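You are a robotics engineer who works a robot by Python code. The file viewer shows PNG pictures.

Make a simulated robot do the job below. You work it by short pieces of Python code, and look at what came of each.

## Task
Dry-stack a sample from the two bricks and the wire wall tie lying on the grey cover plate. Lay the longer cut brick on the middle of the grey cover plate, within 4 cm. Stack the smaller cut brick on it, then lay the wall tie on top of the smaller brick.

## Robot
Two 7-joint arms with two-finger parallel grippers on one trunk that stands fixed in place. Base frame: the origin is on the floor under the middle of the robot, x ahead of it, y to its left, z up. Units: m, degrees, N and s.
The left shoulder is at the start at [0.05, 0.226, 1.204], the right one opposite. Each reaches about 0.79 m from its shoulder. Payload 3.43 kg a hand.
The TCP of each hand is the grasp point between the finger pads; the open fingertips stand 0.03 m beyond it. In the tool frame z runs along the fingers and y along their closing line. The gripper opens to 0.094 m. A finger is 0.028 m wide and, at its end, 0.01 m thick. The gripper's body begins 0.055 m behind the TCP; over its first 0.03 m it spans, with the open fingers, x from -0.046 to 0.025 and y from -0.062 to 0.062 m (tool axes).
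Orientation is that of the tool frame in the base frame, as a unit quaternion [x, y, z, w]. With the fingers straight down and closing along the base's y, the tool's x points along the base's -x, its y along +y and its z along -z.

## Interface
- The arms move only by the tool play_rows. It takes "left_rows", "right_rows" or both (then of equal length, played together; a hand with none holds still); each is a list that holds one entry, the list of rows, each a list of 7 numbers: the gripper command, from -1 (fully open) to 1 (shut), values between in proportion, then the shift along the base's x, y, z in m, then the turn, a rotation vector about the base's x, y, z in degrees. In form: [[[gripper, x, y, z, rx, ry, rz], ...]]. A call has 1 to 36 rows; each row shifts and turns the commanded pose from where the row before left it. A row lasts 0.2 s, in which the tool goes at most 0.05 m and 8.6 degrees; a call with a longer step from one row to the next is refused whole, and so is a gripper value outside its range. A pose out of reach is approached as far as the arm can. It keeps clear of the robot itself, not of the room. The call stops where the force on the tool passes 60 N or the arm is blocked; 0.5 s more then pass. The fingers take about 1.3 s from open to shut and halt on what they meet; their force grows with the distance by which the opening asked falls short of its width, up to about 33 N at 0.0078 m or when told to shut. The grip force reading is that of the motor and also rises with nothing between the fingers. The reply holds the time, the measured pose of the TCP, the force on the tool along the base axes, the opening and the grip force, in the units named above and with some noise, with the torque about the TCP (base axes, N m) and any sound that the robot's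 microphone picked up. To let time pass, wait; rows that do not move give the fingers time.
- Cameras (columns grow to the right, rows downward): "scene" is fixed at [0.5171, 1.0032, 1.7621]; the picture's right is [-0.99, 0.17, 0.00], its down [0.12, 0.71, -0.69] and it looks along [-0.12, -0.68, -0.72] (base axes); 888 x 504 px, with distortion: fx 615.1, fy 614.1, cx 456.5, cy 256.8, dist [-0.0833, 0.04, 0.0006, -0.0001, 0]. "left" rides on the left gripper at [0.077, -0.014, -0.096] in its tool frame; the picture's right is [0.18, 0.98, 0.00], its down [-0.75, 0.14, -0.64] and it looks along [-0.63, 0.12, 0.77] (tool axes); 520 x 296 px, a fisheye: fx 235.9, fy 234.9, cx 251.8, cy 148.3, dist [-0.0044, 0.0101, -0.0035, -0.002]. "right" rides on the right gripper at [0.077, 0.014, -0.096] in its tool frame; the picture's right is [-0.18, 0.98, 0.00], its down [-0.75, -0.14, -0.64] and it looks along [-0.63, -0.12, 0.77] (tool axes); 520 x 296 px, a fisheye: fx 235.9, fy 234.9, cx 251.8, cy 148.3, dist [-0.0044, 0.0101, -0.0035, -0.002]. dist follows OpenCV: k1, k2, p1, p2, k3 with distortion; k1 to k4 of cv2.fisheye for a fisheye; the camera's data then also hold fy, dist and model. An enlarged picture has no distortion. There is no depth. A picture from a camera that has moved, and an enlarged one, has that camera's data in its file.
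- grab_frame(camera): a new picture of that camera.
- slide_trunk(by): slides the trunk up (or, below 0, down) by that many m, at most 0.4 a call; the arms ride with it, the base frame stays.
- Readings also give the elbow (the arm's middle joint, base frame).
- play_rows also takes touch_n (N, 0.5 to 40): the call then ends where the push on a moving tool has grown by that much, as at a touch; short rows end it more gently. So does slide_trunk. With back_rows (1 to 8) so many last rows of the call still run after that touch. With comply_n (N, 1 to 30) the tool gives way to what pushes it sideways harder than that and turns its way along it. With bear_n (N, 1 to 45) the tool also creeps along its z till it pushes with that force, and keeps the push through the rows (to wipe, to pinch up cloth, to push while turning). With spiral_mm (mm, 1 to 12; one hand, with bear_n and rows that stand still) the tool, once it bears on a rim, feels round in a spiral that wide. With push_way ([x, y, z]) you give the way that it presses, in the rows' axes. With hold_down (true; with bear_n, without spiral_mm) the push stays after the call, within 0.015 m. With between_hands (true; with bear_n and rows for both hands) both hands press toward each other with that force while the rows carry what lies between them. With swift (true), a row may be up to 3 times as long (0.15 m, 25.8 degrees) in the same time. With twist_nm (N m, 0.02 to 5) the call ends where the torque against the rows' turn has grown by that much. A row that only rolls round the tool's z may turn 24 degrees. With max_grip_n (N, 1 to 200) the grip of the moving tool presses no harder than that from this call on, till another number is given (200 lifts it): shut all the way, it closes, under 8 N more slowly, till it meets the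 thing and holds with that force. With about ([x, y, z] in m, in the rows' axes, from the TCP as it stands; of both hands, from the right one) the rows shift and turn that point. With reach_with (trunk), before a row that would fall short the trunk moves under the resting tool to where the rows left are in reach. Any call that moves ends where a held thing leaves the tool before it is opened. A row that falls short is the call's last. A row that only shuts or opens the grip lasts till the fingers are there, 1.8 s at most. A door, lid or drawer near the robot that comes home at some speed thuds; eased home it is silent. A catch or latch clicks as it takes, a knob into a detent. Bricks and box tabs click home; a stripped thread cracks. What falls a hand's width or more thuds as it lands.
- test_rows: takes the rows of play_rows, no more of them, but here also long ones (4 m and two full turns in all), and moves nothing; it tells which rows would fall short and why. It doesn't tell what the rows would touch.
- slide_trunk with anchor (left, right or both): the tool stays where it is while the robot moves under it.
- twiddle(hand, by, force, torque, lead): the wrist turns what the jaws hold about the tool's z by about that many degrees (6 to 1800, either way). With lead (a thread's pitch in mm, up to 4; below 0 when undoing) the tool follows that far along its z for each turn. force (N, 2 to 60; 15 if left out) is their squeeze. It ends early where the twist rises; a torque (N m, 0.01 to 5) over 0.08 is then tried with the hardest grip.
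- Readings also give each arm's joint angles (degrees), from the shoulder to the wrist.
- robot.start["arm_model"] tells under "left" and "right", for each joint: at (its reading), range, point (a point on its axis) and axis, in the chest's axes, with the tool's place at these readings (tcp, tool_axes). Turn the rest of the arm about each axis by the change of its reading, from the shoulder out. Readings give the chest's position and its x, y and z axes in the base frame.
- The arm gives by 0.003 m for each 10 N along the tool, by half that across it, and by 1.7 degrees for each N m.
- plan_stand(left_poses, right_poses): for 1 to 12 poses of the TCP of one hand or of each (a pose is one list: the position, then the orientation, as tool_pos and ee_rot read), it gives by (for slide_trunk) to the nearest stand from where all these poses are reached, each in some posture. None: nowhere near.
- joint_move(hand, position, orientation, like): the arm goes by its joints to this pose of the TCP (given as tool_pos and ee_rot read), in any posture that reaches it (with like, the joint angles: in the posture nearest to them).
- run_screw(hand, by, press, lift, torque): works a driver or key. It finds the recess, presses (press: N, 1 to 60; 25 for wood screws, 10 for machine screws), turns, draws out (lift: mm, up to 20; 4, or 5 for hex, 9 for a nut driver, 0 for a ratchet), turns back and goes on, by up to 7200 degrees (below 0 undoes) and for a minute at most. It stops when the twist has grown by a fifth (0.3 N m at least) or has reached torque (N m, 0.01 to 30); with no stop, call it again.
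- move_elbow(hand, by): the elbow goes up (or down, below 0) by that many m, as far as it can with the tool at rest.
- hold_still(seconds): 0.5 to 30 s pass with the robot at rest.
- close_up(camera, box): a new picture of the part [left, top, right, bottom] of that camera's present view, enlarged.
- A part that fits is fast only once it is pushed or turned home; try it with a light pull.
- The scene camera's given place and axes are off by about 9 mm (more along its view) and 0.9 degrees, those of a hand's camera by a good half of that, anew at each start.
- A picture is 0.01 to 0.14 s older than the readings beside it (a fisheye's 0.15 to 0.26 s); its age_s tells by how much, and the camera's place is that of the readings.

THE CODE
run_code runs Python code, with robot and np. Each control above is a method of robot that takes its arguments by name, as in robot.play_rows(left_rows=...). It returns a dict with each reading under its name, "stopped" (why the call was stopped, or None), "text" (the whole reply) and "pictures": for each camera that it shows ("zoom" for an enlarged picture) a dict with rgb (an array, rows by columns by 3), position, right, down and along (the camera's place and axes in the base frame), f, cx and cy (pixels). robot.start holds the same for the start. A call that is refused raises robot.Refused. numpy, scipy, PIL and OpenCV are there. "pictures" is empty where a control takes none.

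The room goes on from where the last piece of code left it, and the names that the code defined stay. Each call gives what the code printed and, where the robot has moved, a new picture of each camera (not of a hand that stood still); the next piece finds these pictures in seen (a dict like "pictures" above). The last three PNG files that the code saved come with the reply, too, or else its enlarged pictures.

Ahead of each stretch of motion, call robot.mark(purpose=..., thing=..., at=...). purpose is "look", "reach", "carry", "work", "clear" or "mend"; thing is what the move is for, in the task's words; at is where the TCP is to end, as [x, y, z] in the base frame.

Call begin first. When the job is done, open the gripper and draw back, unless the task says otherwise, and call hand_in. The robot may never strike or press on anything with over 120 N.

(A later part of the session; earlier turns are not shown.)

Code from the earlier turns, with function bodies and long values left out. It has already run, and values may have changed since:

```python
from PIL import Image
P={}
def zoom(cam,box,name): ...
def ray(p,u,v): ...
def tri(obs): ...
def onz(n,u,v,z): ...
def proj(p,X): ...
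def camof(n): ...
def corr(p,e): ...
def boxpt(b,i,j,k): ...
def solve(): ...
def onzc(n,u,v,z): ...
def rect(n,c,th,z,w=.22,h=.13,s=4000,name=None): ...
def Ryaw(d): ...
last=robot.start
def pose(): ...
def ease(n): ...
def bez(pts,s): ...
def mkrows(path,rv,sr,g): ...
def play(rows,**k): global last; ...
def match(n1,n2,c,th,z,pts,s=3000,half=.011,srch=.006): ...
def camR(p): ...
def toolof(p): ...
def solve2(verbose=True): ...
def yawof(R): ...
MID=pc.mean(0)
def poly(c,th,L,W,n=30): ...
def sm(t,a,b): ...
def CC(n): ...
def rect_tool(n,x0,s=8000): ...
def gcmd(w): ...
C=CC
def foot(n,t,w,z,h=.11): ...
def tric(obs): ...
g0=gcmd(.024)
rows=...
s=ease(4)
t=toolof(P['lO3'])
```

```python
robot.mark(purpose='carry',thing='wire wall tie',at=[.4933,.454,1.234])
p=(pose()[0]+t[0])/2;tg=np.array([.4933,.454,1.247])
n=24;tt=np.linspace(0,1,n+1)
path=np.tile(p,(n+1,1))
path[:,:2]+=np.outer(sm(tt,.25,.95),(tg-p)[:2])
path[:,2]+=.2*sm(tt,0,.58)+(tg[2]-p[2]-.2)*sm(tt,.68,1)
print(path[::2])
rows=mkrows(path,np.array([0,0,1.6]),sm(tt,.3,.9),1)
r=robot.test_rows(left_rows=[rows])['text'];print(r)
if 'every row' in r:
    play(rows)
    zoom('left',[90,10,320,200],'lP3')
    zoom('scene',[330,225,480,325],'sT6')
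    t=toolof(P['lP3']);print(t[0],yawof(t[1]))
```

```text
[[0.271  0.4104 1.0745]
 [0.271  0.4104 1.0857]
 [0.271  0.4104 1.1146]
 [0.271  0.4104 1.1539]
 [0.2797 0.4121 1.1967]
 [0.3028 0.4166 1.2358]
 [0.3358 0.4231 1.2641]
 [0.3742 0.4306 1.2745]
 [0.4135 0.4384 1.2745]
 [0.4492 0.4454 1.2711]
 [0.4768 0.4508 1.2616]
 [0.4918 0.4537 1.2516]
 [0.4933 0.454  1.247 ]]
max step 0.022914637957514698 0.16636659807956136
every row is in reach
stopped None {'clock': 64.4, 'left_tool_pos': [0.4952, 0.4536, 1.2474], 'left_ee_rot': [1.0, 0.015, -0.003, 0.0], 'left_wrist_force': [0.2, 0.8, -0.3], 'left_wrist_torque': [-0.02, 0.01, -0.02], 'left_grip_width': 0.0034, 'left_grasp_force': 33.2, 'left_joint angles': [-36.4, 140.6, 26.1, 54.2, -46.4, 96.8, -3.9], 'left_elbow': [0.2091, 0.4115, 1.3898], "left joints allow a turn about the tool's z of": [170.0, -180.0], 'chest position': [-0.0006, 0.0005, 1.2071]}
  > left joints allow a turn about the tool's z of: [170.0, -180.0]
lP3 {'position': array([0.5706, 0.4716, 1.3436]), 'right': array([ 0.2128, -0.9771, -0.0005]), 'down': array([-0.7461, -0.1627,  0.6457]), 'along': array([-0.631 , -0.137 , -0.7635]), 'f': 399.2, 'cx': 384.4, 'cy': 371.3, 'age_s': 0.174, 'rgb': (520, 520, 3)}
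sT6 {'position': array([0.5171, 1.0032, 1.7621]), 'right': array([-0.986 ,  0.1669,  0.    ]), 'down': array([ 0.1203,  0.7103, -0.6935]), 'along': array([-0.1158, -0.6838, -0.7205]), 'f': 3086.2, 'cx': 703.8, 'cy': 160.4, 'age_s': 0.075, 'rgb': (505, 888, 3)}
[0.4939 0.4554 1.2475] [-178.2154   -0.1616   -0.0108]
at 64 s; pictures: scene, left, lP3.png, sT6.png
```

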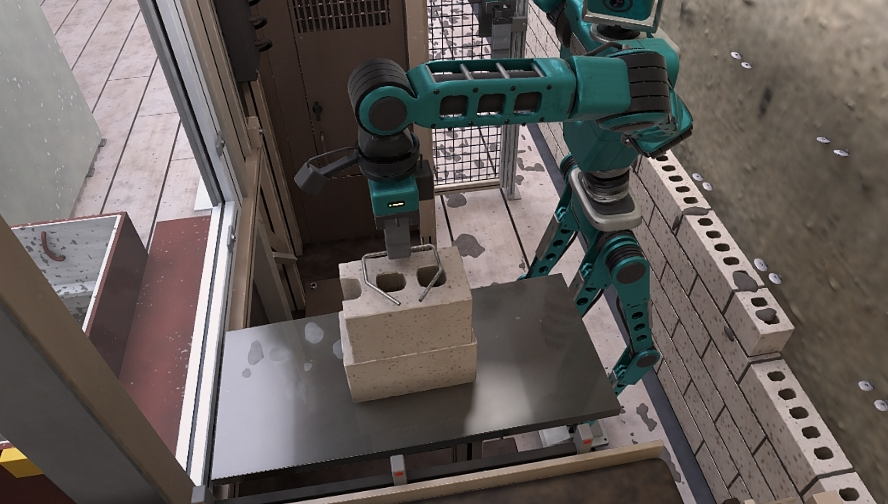

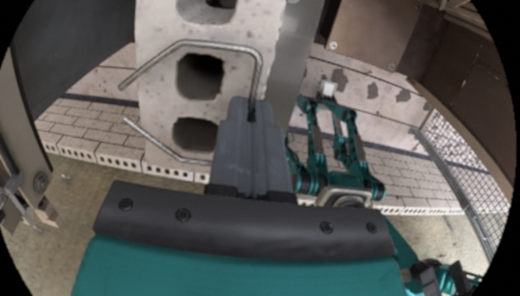

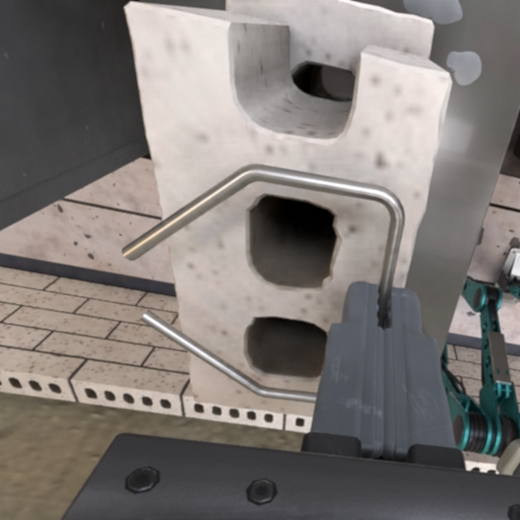

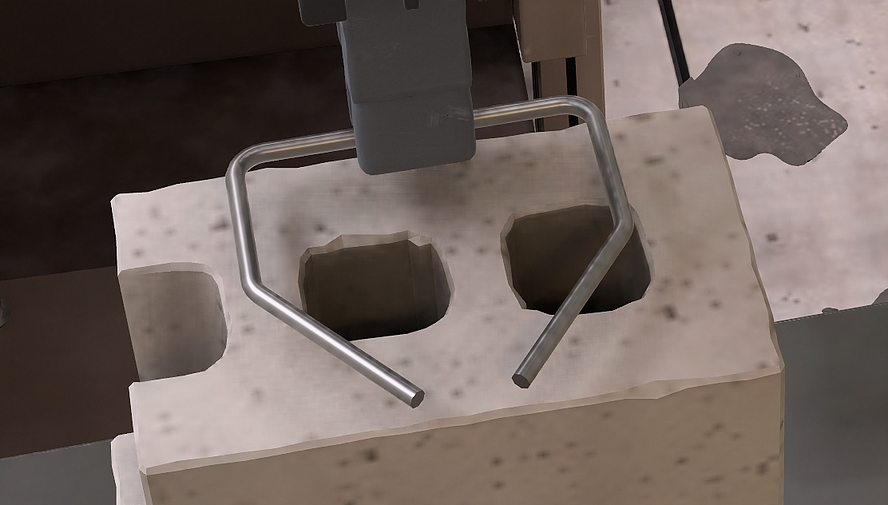

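```python
print([onzc('lP3',*uv,1.203) for uv in[(447,100),(412,250),(140,110),(180,320)]])
robot.mark(purpose='carry',thing='wire wall tie',at=[.4933,.454,1.233])
rows=[[1,-.001,-.001,-.004,0,0,0],[1,0,0,-.004,0,0,0],[1,0,0,-.002,0,0,0]]+[[1,0,0,-.0012,0,0,0]]*9
play(rows,touch_n=3)
if last['stopped'] is not None:
    robot.mark(purpose='clear',thing='wire wall tie',at=[.40,.38,1.33])
    play([[gcmd(.02),0,0,0,0,0,0]])
zoom('left',[90,10,320,200],'lQ3')
zoom('scene',[330,225,480,325],'sT7')
```

```text
[array([0.5638, 0.4482, 1.203 ]), array([0.5164, 0.4468, 1.203 ]), array([0.5422, 0.5385, 1.203 ]), array([0.4661, 0.5355, 1.203 ])]
stopped stopped in row 8 (left hand): the force on the tool changed by as much as was asked; the commanded pose now lies on the row's line, as far along as the tool got {'clock': 66.6, 'left_tool_pos': [0.492, 0.4528, 1.2341], 'left_ee_rot': [1.0, 0.015, -0.002, 0.0], 'left_wrist_force': [-0.6, 0.2, 0.3], 'left_wrist_torque': [0.01, -0.02, 0.02], 'left_grip_width': 0.0034, 'left_grasp_force': 33.0, 'left_joint angles': [-35.8, 139.4, 25.4, 57.5, -46.9, 94.6, -2.6], 'left_elbow': [0.2035, 0.4169, 1.3855], "left joints allow a turn about the tool's z of": [170.0, -180.0], 'chest position': [-0.0007, 0.0005, 1.2071]}
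  > left joints allow a turn about the tool's z of: [170.0, -180.0]
  > stopped in row 8 (left hand): the force on the tool changed by as much as was asked; the commanded pose now lies on the row's line, as far along as the tool got
stopped None {'clock': 67.3, 'left_tool_pos': [0.492, 0.4528, 1.2342], 'left_ee_rot': [1.0, 0.015, -0.002, 0.0], 'left_wrist_force': [0.3, 0.4, 0.3], 'left_mean force': [-0.32, 0.08, 0.14], 'left_wrist_torque': [0.0, -0.02, 0.03], 'left_grip_width': 0.02, 'left_grasp_force': 0.0, 'left_joint angles': [-35.8, 139.4, 25.4, 57.5, -46.9, 94.6, -2.6], 'left_elbow': [0.2035, 0.4169, 1.3855], "left joints allow a turn about the tool's z of": [170.0, -180.0], 'chest position': [-0.0006, 0.0005, 1.2071]}
  > left joints allow a turn about the tool's z of: [170.0, -180.0]
lQ3 {'position': array([0.569 , 0.4713, 1.3312]), 'right': array([ 0.2123, -0.9773, -0.0016]), 'down': array([-0.7457, -0.1631,  0.646 ]), 'along': array([-0.6316, -0.1359, -0.7633]), 'f': 399.2, 'cx': 384.4, 'cy': 371.3, 'age_s': 0.191, 'rgb': (520, 520, 3)}
sT7 {'position': array([0.5171, 1.0032, 1.7621]), 'right': array([-0.986 ,  0.1669,  0.    ]), 'down': array([ 0.1203,  0.7103, -0.6935]), 'along': array([-0.1158, -0.6838, -0.7205]), 'f': 3086.2, 'cx': 703.8, 'cy': 160.4, 'age_s': 0.092, 'rgb': (505, 888, 3)}
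at 67 s; pictures: scene, left, lQ3.png, sT7.png
```

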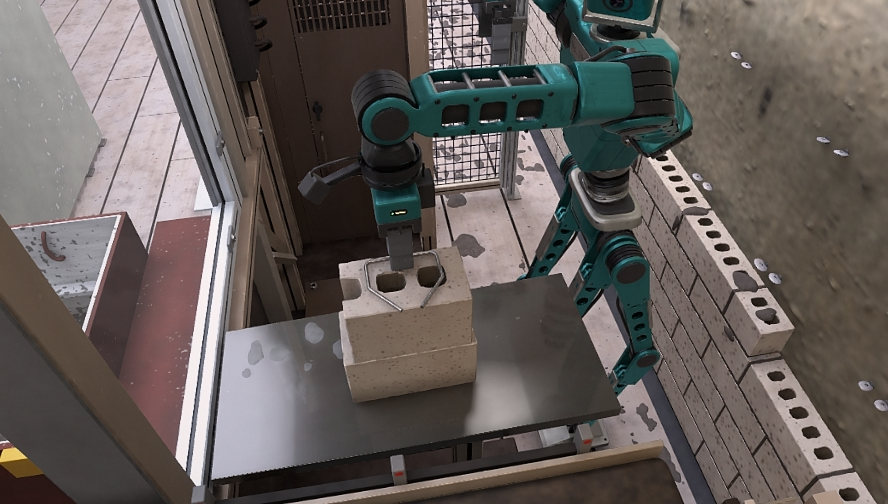

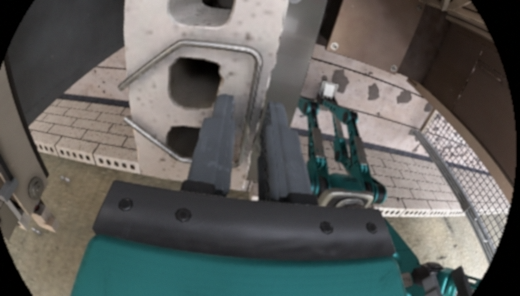

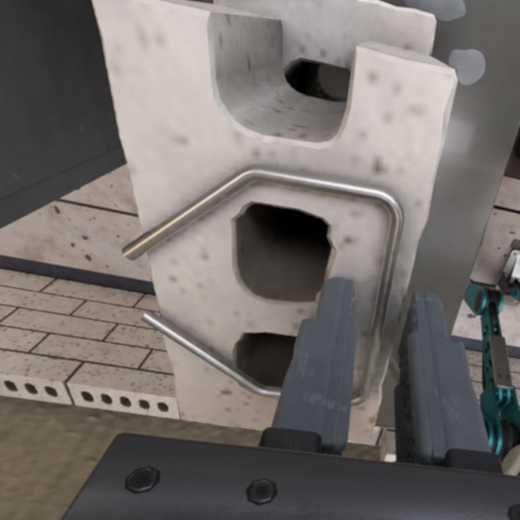

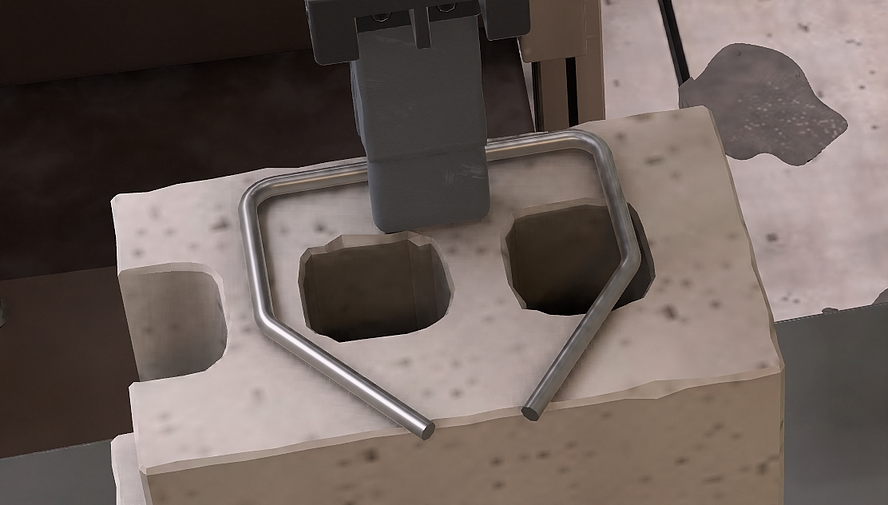

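```python
robot.mark(purpose='clear',thing='wire wall tie',at=[.36,.36,1.33])
p=pose()[0];tg=np.array([.36,.36,1.33])
n=13;s=ease(n)
path=bez([p,p+[0,0,.07],p+[0,0,.096],tg],s)
gg=np.where(path[1:,2]-p[2]>.035,-1,gcmd(.02))
rows=mkrows(path,np.zeros(3),s,gg)
r=robot.test_rows(left_rows=[rows])['text'];print(r)
if 'every row' in r: play(rows)
zoom('scene',[195,220,640,500],'sZ1')
zoom('scene',[320,230,500,410],'sZ2')
a=onzc('sZ2',263,380,1.1115);b=onzc('sZ2',633,315,1.1115);d=(a-b)/np.linalg.norm(a-b)
cA=(a+b)/2+.045*np.array([d[1],-d[0],0]);print('A centre',cA,'plate middle',MID,np.linalg.norm((cA-MID)[:2]))
```

```text
max step 0.029599240138383838 0.0
every row is in reach
stopped None {'clock': 70.4, 'left_tool_pos': [0.3608, 0.3608, 1.3309], 'left_ee_rot': [1.0, 0.014, 0.001, 0.0], 'left_wrist_force': [-0.8, 0.3, -0.7], 'left_wrist_torque': [0.01, 0.0, -0.02], 'left_grip_width': 0.094, 'left_grasp_force': 0.0, 'left_joint angles': [-4.6, 137.2, 24.6, 87.1, -42.0, 104.2, 17.9], 'left_elbow': [0.086, 0.4276, 1.4351], "left joints allow a turn about the tool's z of": [200.0, -160.0], 'chest position': [-0.0006, 0.0006, 1.2074]}
  > left joints allow a turn about the tool's z of: [200.0, -160.0]
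sZ1 {'position': array([0.5171, 1.0032, 1.7621]), 'right': array([-0.986 ,  0.1669,  0.    ]), 'down': array([ 0.1203,  0.7103, -0.6935]), 'along': array([-0.1158, -0.6838, -0.7205]), 'f': 1081.9, 'cx': 515.1, 'cy': 65.8, 'age_s': 0.098, 'rgb': (505, 888, 3)}
sZ2 {'position': array([0.5171, 1.0032, 1.7621]), 'right': array([-0.986 ,  0.1669,  0.    ]), 'down': array([ 0.1203,  0.7103, -0.6935]), 'along': array([-0.1158, -0.6838, -0.7205]), 'f': 1708.4, 'cx': 574.3, 'cy': 74.9, 'age_s': 0.098, 'rgb': (505, 888, 3)}
A centre [0.4937 0.4919 1.1115] plate middle [0.494  0.4906 1.0202] 0.0014104192986393105
at 70 s; pictures: scene, left, sZ1.png, sZ2.png
```

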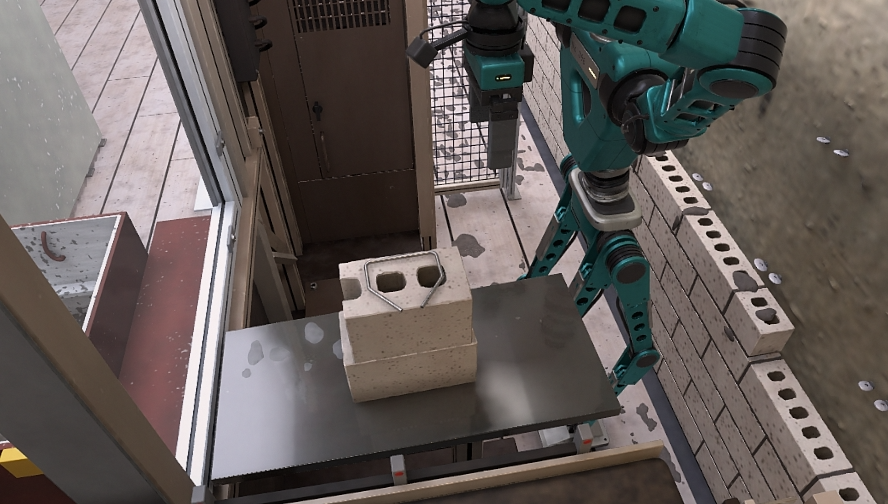

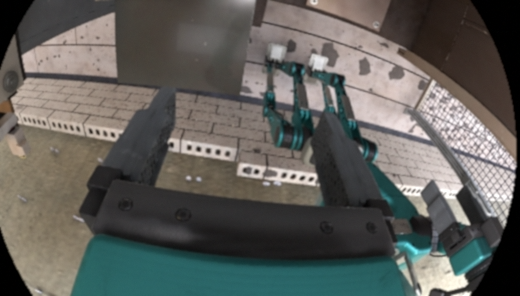

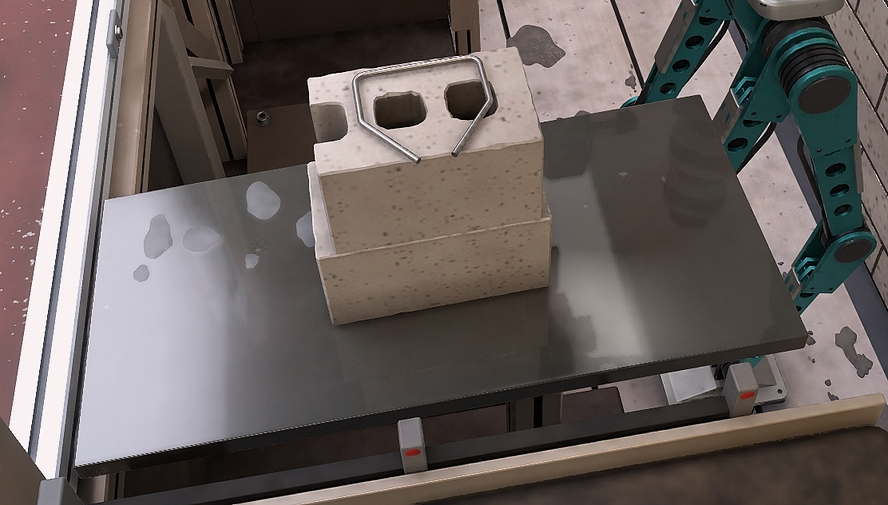

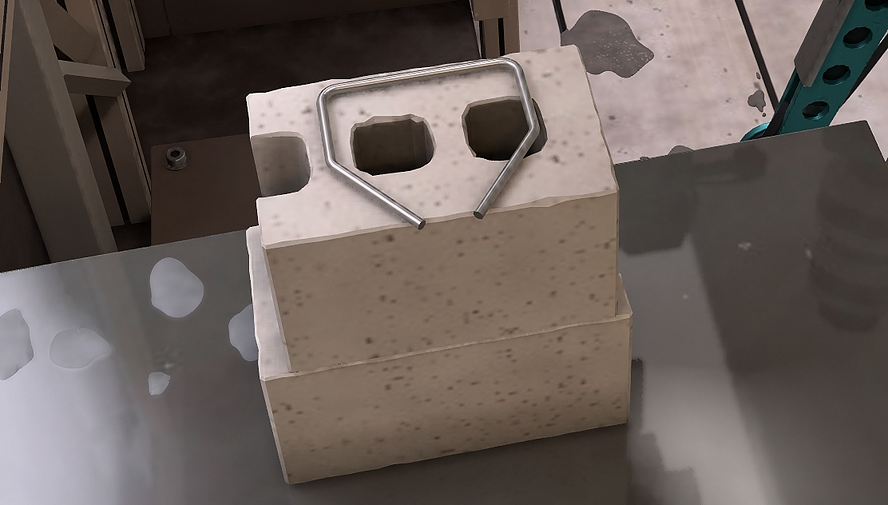

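Request:
hand_in()

```text
Handed in.
```

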